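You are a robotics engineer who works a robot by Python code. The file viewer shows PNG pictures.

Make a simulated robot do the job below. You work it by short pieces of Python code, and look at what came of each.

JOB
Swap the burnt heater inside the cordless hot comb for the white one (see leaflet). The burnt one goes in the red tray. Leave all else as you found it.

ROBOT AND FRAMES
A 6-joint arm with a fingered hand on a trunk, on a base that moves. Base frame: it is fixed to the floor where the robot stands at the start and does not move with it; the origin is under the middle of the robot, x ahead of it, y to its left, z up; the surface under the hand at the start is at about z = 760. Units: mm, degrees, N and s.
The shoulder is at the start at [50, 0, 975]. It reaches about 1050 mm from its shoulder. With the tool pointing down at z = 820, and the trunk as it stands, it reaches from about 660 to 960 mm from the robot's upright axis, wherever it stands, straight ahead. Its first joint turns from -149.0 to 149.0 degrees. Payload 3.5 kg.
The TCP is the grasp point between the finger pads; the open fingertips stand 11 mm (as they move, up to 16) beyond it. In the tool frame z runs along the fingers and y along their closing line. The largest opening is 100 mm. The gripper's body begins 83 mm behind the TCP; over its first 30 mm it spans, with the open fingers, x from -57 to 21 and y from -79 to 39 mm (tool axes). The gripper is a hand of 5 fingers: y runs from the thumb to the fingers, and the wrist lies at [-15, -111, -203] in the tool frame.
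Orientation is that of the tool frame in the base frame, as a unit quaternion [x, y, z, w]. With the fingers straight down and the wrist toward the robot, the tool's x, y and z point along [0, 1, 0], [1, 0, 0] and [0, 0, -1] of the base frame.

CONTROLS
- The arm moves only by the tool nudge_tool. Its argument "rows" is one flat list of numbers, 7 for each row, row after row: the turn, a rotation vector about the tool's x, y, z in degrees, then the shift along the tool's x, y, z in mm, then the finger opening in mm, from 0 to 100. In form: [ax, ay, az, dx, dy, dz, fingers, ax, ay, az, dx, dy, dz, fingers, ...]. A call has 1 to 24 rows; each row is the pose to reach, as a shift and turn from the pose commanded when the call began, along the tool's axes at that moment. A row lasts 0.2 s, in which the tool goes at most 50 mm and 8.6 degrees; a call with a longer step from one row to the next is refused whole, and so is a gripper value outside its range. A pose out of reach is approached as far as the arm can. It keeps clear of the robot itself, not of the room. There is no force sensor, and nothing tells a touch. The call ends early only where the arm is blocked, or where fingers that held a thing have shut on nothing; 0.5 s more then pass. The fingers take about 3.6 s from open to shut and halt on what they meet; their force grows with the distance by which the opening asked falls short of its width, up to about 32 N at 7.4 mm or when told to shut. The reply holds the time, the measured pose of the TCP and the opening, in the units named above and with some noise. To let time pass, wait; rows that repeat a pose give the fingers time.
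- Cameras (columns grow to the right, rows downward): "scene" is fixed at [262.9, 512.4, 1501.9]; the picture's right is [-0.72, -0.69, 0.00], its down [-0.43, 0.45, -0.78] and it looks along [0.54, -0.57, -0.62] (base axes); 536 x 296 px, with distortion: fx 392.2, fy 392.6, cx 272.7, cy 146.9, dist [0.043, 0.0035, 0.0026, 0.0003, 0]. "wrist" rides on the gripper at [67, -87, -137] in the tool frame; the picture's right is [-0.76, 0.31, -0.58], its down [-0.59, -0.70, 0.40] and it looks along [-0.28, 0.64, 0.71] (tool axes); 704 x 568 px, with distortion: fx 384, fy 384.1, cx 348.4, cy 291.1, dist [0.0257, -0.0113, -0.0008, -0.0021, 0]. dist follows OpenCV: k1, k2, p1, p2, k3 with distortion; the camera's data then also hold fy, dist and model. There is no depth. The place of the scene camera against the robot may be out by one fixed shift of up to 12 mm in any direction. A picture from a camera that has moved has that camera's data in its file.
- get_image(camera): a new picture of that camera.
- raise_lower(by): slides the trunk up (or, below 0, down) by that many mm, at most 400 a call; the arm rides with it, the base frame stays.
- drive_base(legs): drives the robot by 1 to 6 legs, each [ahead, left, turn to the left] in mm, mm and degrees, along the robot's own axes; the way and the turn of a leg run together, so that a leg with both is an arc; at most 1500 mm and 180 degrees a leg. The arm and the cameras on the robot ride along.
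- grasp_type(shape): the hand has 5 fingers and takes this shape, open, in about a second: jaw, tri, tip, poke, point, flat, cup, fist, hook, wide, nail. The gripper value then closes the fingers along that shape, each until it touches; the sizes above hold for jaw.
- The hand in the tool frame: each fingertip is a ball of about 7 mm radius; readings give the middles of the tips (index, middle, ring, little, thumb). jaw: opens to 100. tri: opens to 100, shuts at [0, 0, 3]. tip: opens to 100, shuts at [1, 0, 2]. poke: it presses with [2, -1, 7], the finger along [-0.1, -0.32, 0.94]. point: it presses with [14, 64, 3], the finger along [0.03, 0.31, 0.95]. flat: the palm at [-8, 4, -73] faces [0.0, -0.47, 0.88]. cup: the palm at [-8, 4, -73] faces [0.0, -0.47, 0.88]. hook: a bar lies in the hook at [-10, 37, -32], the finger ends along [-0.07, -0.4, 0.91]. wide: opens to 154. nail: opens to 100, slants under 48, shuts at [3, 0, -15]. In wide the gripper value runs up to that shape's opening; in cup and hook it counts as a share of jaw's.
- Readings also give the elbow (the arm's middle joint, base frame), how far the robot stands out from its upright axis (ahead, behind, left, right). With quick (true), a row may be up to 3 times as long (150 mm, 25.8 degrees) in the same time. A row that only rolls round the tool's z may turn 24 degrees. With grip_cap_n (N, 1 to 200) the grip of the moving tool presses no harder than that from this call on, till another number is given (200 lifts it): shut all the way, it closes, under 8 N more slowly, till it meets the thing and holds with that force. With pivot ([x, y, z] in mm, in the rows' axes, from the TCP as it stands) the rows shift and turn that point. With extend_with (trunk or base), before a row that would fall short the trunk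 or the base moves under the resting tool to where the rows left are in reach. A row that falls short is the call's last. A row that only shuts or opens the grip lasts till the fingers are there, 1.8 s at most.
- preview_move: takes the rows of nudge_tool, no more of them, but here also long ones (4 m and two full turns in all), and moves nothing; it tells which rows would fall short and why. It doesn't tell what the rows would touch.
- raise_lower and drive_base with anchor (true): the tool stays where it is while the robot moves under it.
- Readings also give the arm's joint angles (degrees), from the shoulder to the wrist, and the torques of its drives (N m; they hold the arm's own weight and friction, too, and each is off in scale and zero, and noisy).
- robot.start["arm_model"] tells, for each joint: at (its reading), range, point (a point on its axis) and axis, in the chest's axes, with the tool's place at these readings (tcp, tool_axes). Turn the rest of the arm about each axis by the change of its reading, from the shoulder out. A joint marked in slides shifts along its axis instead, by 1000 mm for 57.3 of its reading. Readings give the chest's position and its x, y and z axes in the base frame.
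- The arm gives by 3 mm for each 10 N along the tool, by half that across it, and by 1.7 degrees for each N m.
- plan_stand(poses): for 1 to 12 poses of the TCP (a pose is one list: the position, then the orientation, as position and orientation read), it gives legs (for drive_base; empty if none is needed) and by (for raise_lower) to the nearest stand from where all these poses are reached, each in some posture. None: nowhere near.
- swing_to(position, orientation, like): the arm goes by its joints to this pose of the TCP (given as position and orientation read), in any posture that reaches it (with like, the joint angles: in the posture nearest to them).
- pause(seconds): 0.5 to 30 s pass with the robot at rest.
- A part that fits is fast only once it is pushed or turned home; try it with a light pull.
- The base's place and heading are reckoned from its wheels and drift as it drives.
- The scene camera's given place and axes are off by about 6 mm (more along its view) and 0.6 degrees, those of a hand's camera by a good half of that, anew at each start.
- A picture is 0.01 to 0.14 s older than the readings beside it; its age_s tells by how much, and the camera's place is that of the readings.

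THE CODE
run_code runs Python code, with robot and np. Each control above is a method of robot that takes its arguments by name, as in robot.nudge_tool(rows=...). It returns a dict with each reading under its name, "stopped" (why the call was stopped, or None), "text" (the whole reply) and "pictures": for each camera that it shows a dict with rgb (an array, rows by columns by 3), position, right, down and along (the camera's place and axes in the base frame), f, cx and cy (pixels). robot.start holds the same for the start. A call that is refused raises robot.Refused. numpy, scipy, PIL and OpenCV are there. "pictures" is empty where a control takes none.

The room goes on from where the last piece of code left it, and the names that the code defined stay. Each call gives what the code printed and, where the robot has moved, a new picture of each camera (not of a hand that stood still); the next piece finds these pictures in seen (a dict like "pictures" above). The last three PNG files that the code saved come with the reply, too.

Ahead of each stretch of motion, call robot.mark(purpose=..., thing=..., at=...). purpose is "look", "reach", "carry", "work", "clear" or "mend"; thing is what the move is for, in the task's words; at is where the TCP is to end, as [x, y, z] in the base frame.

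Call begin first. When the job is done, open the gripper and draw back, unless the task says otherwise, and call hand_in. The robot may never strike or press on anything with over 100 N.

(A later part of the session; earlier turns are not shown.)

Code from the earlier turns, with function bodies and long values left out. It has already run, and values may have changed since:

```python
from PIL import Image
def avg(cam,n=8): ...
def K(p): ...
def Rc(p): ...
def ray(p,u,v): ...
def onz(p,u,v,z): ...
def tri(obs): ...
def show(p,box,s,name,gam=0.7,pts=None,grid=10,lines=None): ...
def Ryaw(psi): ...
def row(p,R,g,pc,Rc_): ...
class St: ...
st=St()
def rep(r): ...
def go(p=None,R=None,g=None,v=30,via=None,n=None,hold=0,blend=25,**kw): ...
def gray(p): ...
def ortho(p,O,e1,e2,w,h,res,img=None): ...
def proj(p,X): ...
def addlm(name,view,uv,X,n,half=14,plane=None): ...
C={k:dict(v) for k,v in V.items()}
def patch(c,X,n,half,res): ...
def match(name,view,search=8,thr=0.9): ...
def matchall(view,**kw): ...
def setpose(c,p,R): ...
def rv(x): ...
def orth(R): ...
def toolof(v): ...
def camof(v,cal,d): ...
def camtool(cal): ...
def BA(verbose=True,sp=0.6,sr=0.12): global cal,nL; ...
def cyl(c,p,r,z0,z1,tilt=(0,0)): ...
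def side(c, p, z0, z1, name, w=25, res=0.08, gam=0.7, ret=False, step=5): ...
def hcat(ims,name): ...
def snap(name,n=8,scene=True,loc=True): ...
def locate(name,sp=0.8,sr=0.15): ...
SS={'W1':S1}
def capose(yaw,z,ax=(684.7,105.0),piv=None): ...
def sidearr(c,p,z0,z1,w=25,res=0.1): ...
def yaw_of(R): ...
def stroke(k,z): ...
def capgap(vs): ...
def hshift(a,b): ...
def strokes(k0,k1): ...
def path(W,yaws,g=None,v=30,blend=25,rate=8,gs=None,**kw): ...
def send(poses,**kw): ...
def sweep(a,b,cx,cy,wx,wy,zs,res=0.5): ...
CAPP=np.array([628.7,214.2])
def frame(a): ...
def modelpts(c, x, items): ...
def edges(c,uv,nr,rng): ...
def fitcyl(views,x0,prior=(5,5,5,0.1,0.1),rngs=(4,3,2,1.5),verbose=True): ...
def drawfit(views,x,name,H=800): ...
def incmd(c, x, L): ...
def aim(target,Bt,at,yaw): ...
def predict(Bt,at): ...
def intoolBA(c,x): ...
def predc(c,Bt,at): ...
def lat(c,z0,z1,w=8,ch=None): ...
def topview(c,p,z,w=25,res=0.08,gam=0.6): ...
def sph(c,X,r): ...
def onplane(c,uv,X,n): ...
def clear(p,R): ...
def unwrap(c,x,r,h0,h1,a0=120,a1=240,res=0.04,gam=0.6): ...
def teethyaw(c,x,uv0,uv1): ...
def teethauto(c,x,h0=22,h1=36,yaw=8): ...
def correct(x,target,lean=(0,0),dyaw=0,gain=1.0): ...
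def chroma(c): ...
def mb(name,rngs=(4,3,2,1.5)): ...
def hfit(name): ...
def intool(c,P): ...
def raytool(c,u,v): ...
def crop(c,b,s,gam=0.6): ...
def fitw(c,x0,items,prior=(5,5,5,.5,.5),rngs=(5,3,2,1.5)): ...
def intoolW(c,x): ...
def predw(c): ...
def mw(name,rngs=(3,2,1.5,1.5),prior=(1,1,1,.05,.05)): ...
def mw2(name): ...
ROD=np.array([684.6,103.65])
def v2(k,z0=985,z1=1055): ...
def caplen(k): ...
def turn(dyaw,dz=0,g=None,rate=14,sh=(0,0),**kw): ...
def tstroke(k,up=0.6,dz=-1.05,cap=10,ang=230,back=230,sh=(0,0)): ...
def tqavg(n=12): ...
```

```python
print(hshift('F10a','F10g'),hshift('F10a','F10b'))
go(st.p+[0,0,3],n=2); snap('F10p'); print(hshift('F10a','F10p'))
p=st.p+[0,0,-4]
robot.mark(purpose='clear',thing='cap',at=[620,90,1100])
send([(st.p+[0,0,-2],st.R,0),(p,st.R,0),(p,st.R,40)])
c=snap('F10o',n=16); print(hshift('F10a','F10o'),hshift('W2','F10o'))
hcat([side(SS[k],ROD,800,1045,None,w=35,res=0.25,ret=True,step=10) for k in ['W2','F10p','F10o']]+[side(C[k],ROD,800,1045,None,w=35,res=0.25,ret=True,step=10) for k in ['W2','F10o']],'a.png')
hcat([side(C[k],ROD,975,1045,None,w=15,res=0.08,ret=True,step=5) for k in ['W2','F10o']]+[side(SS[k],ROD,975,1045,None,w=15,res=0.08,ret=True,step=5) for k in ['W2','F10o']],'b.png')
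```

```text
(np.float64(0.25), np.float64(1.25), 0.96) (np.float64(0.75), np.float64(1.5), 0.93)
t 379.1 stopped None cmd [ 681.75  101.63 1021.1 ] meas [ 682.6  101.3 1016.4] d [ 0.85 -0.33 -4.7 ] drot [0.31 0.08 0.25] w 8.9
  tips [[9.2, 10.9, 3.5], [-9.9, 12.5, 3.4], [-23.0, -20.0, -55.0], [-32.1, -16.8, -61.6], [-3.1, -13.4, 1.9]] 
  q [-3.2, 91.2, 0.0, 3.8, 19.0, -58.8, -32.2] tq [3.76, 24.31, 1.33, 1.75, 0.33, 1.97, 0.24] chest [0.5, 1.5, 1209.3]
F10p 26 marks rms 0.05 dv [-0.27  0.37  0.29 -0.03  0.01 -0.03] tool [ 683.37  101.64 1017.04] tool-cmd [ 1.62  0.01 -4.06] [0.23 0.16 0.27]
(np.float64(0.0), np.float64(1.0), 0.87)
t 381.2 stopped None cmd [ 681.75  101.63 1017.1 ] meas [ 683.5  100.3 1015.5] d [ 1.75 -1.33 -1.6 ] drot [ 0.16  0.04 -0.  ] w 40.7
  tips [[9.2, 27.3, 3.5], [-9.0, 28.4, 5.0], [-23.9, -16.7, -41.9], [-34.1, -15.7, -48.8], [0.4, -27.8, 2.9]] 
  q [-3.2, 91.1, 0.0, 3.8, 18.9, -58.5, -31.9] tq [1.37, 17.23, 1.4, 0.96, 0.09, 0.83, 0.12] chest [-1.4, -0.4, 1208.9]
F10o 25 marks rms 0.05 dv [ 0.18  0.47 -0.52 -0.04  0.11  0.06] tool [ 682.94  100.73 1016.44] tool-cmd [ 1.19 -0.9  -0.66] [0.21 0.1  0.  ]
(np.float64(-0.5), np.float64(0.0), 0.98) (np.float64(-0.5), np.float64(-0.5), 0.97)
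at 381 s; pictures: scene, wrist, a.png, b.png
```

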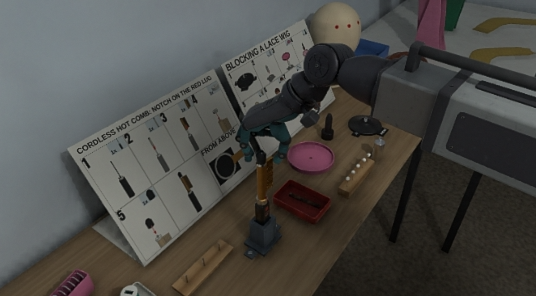

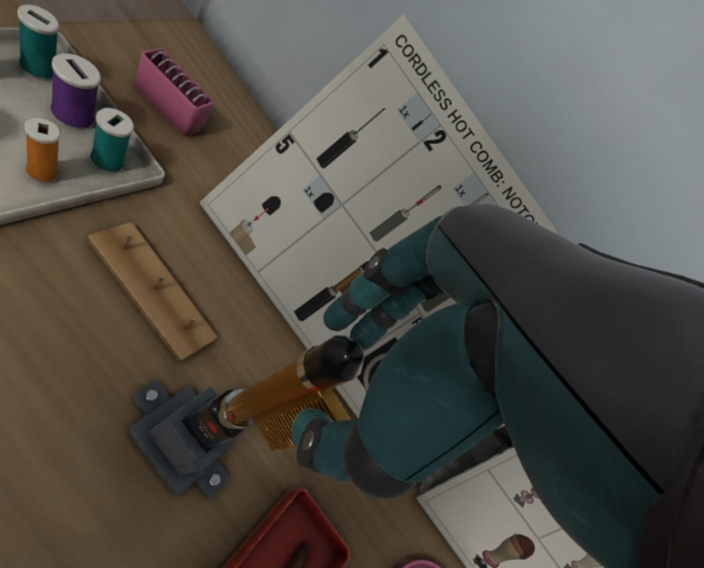

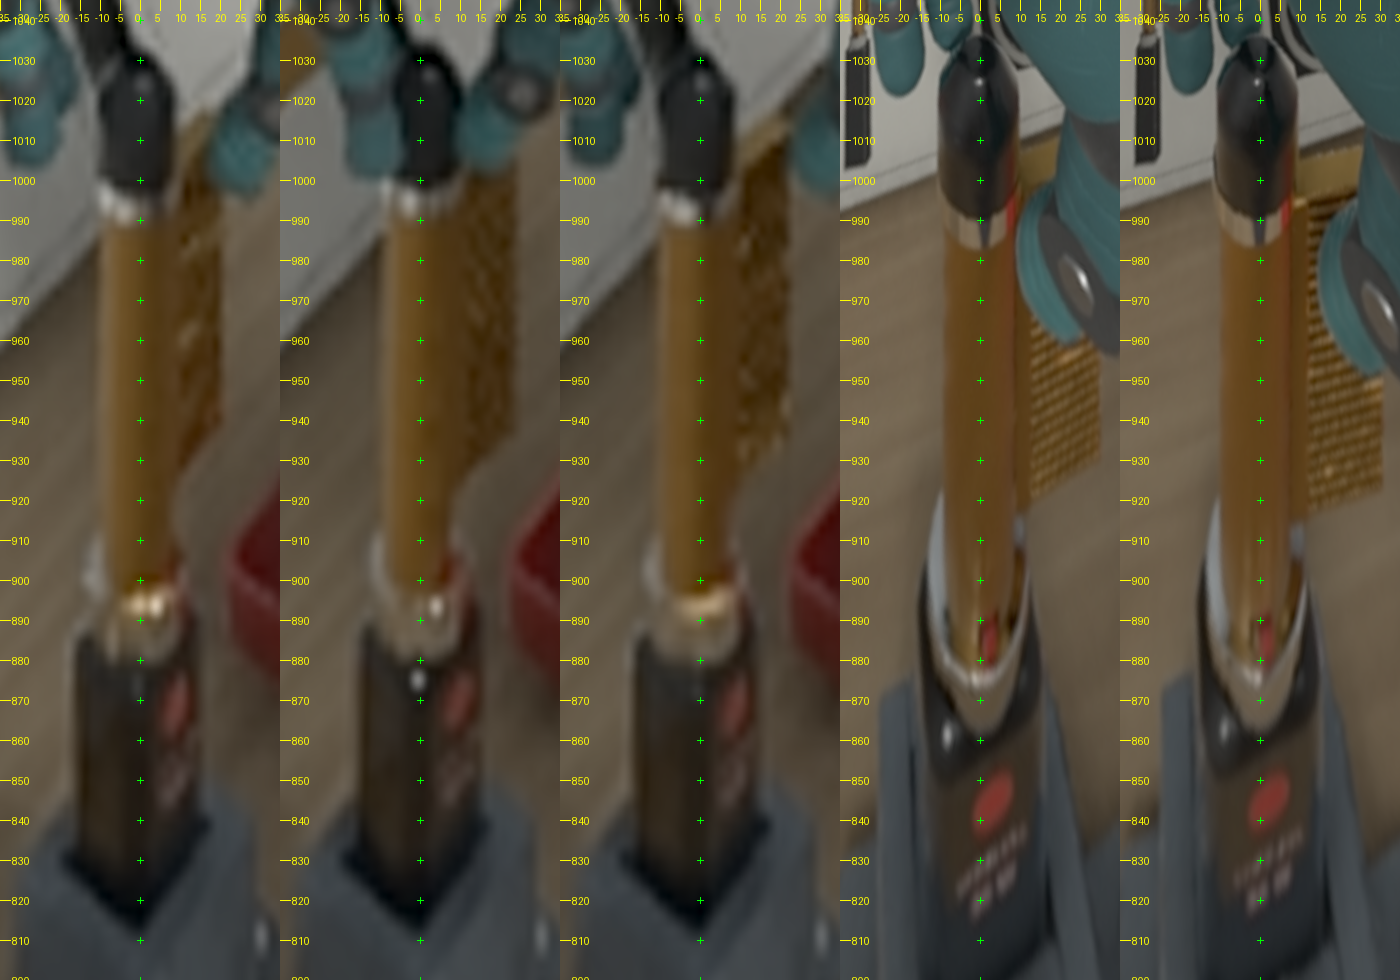

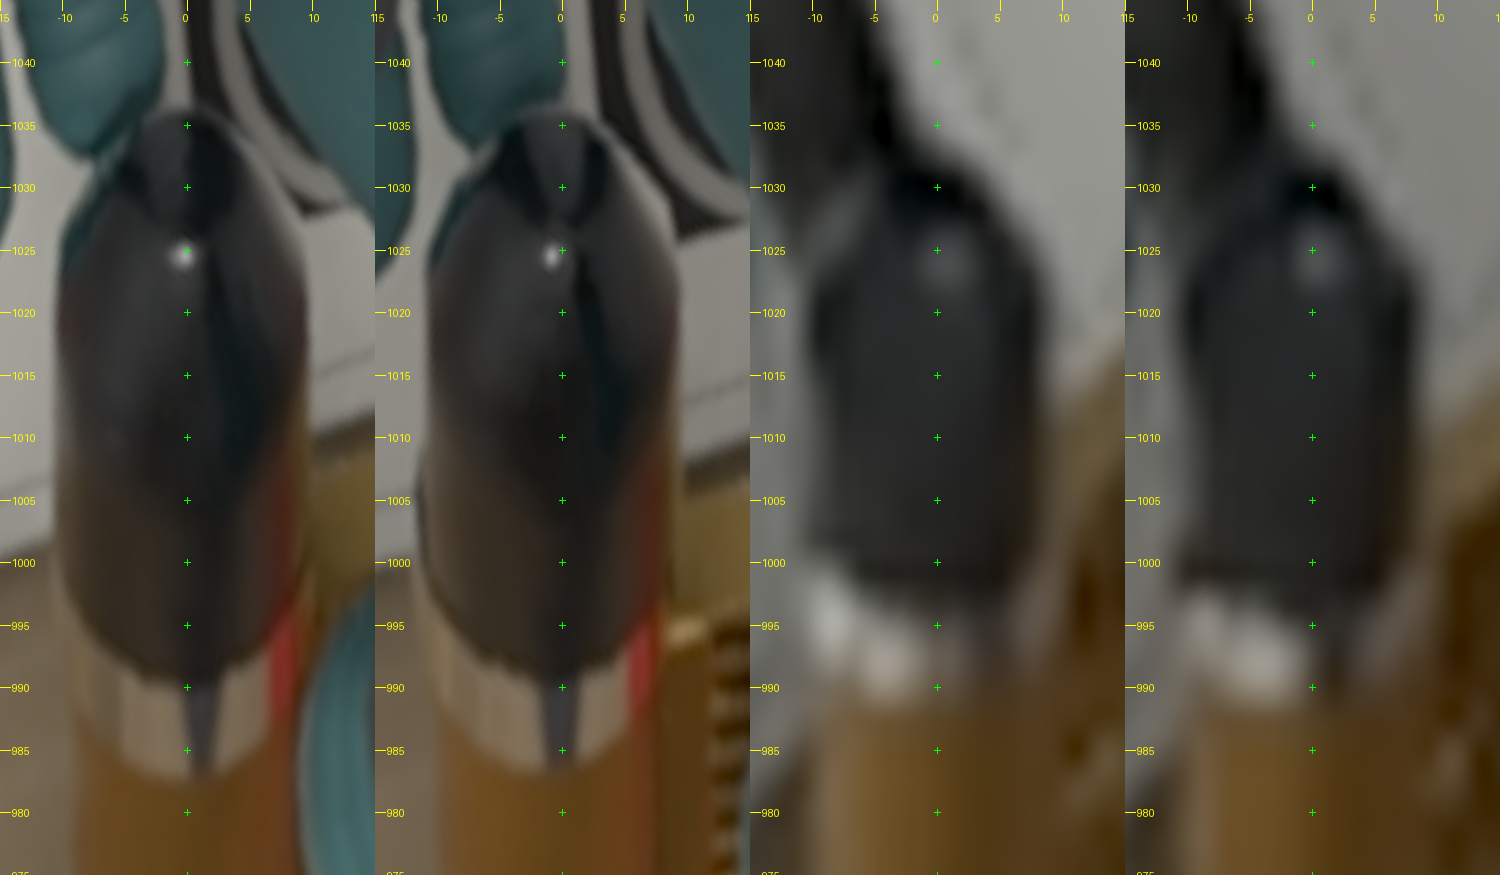

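```python
path([[682,101.6,1085],[620,90,1100]],[28,20],g=60,v=25,blend=25,tilt=[0,0,0])
c=snap('Z1')
A=robot.start['pictures']['scene']['rgb']; B=SS['Z1']['rgbf']
up=lambda a:Image.fromarray((255*(np.clip(a,0,255)/255)**0.7).astype(np.uint8)).resize((1072,592),Image.BICUBIC)
im=Image.new('RGB',(1072,1184)); im.paste(up(A),(0,0)); im.paste(up(B),(0,592)); im.save('a.png')
```

```text
t 383.4 stopped None cmd [ 620.   90. 1100.] meas [ 622.5   89.7 1098.9] d [ 2.5 -0.3 -1.1] drot [0.   0.   0.36] w 60.0
  tips [[9.2, 37.6, 4.3], [-8.4, 37.2, 4.4], [-24.3, -15.0, -41.3], [-34.1, -15.7, -48.8], [0.7, -38.2, 3.1]] 
  q [-4.3, 101.1, 0.0, 0.2, 10.5, -65.4, -17.2] tq [1.59, 14.98, 1.32, 6.2, -0.05, 0.92, 0.1] chest [-1.5, -0.4, 1208.9]
Z1 27 marks rms 0.04 dv [ 0.06 -0.06 -0.9  -0.02  0.05 -0.02] tool [ 622.48   89.63 1099.52] tool-cmd [ 2.48 -0.37 -0.48] [0.01 0.03 0.31]
at 383 s; pictures: scene, wrist, a.png
```

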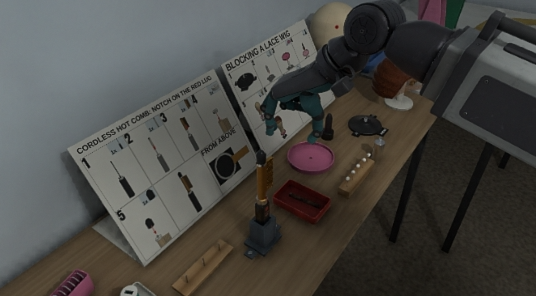

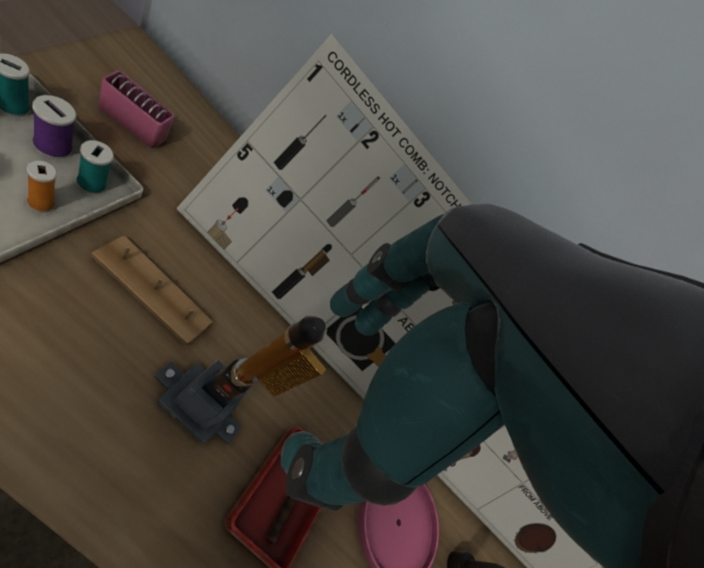

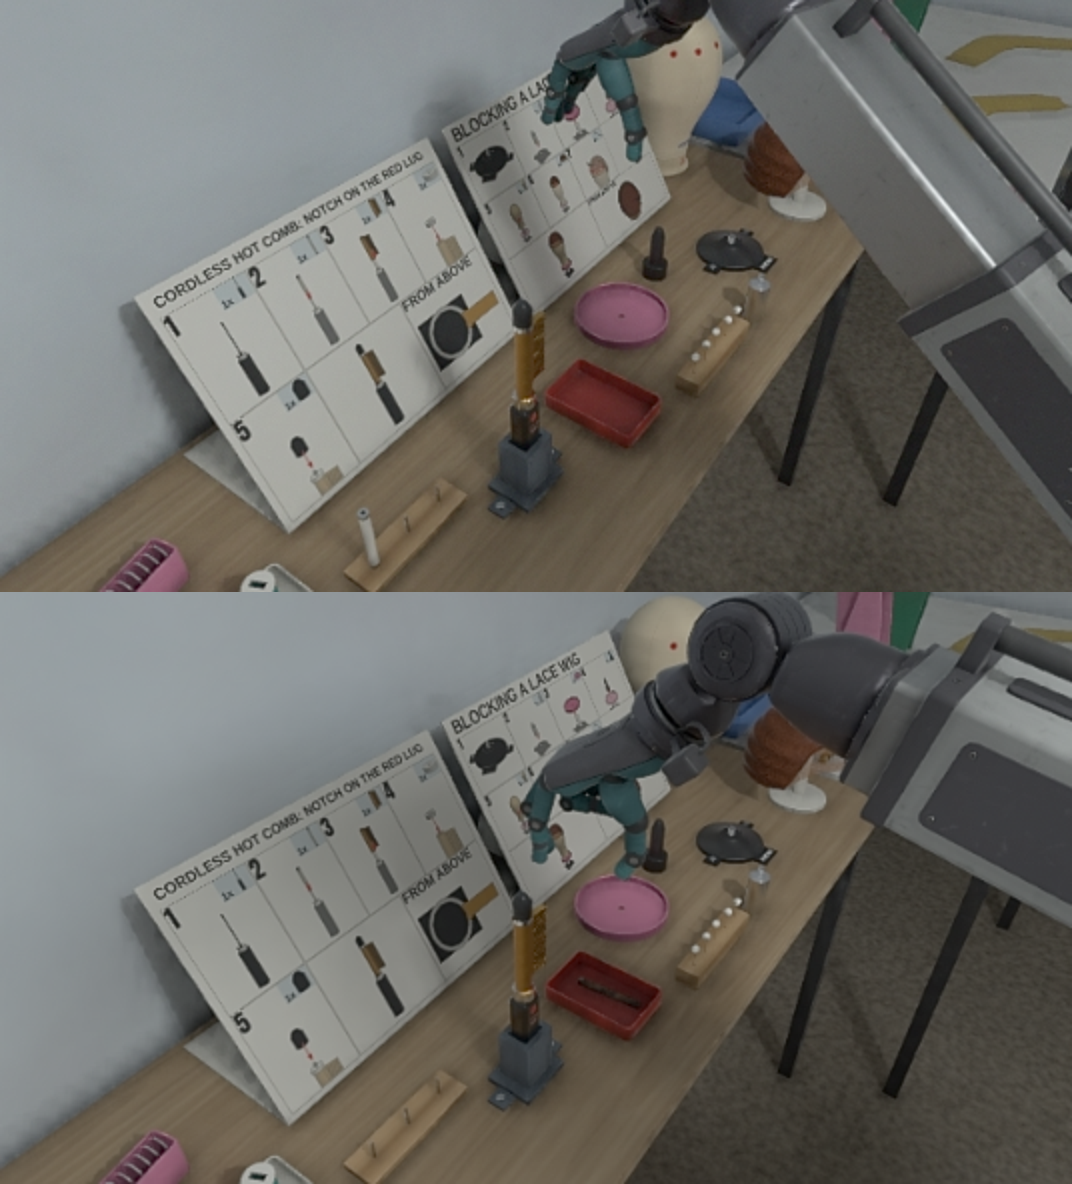

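```python
robot.mark(purpose='clear',thing='hot comb',at=[570,80,1140])
go([570,80,1140],v=25)
```

```text
Traceback (most recent call last):
  File "code135", line 2, in <module>
    go([570,80,1140],v=25)
    ~~^^^^^^^^^^^^^^^^^^^^
  File "code5", line 36, in go
    return send(poses,**kw)
  File "code36", line 8, in send
    if not t.startswith('every row'): raise RuntimeError(t)
                                      ^^^^^^^^^^^^^^^^^^^^^
RuntimeError: would fall short: row 1, 2, 3, 4 (row 1: joint 3 at its end (1 is at the shoulder); short by 13.0 mm and 0.0 degrees; the last pose is in reach with the trunk moved by -100.0 mm; with extend_with the robot looks for a place from which the rows are in reach)
fingertips at the last pose, as now bent (base frame): [[602.0, 101.0, 1134.0], [608.0, 84.0, 1134.0], [564.0, 51.0, 1179.0], [567.0, 42.0, 1187.0], [535.0, 67.0, 1135.0]]
at 383 s; pictures: scene, wrist
```

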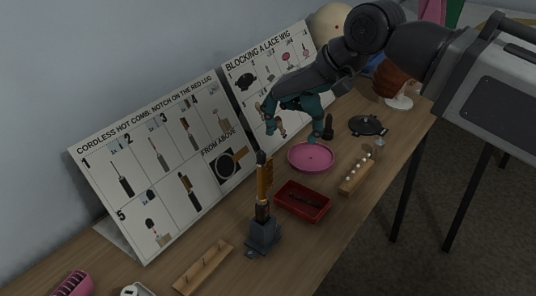

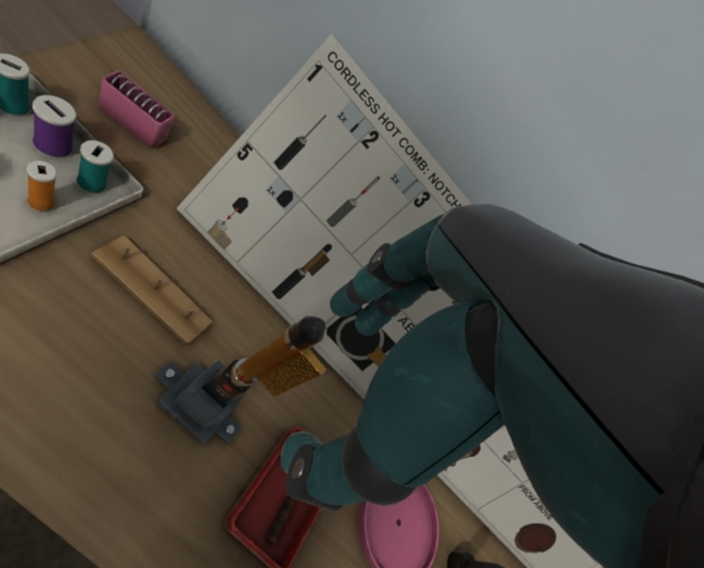

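```python
for p in ([625,90,1160],[635,90,1160],[645,90,1165],[630,20,1130]):
    t=robot.preview_move(rows=[float(x) for x in row(np.array(p,float),st.R,60,st.p,st.R)])['text']; print(p,t[:90])
    if t.startswith('every row'):
        robot.mark(purpose='clear',thing='hot comb',at=p); go(p,v=25); break
```

```text
[625, 90, 1160] every row is in reach
fingertips at the last pose, as now bent (base frame): [[657.0, 111.
t 384.7 stopped None cmd [ 625.   90. 1160.] meas [ 626.8   91.4 1157.4] d [ 1.8  1.4 -2.6] drot [0.   0.   0.36] w 60.0
  tips [[9.2, 37.6, 4.3], [-8.4, 37.2, 4.4], [-24.3, -15.0, -41.3], [-34.1, -15.7, -48.8], [0.7, -38.2, 3.1]] 
  q [-4.4, 107.5, 0.0, 1.3, 10.0, -71.8, -15.9] tq [1.6, 15.06, 1.37, 8.49, -0.07, 0.92, 0.13] chest [-1.5, -0.4, 1208.9]
at 385 s; pictures: scene, wrist
```

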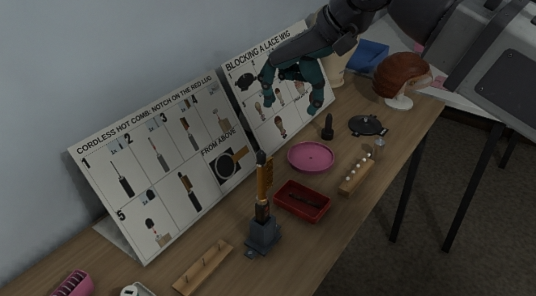

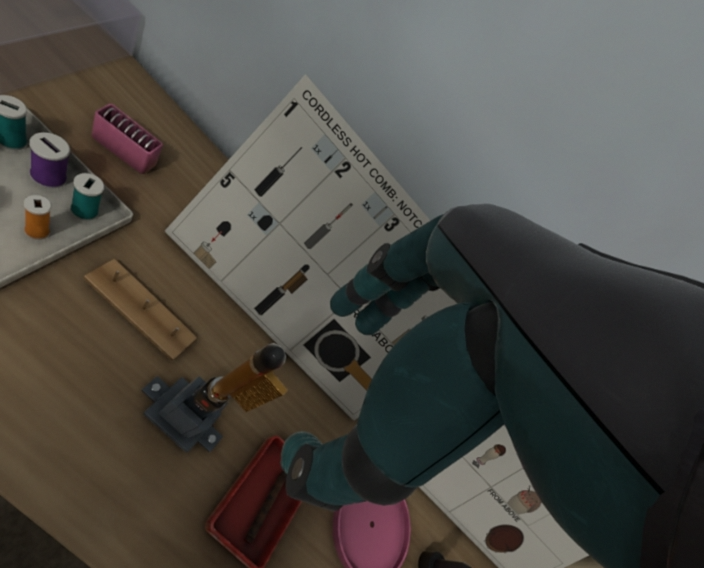

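Request:
hand_in()

```text
Handed in.
```

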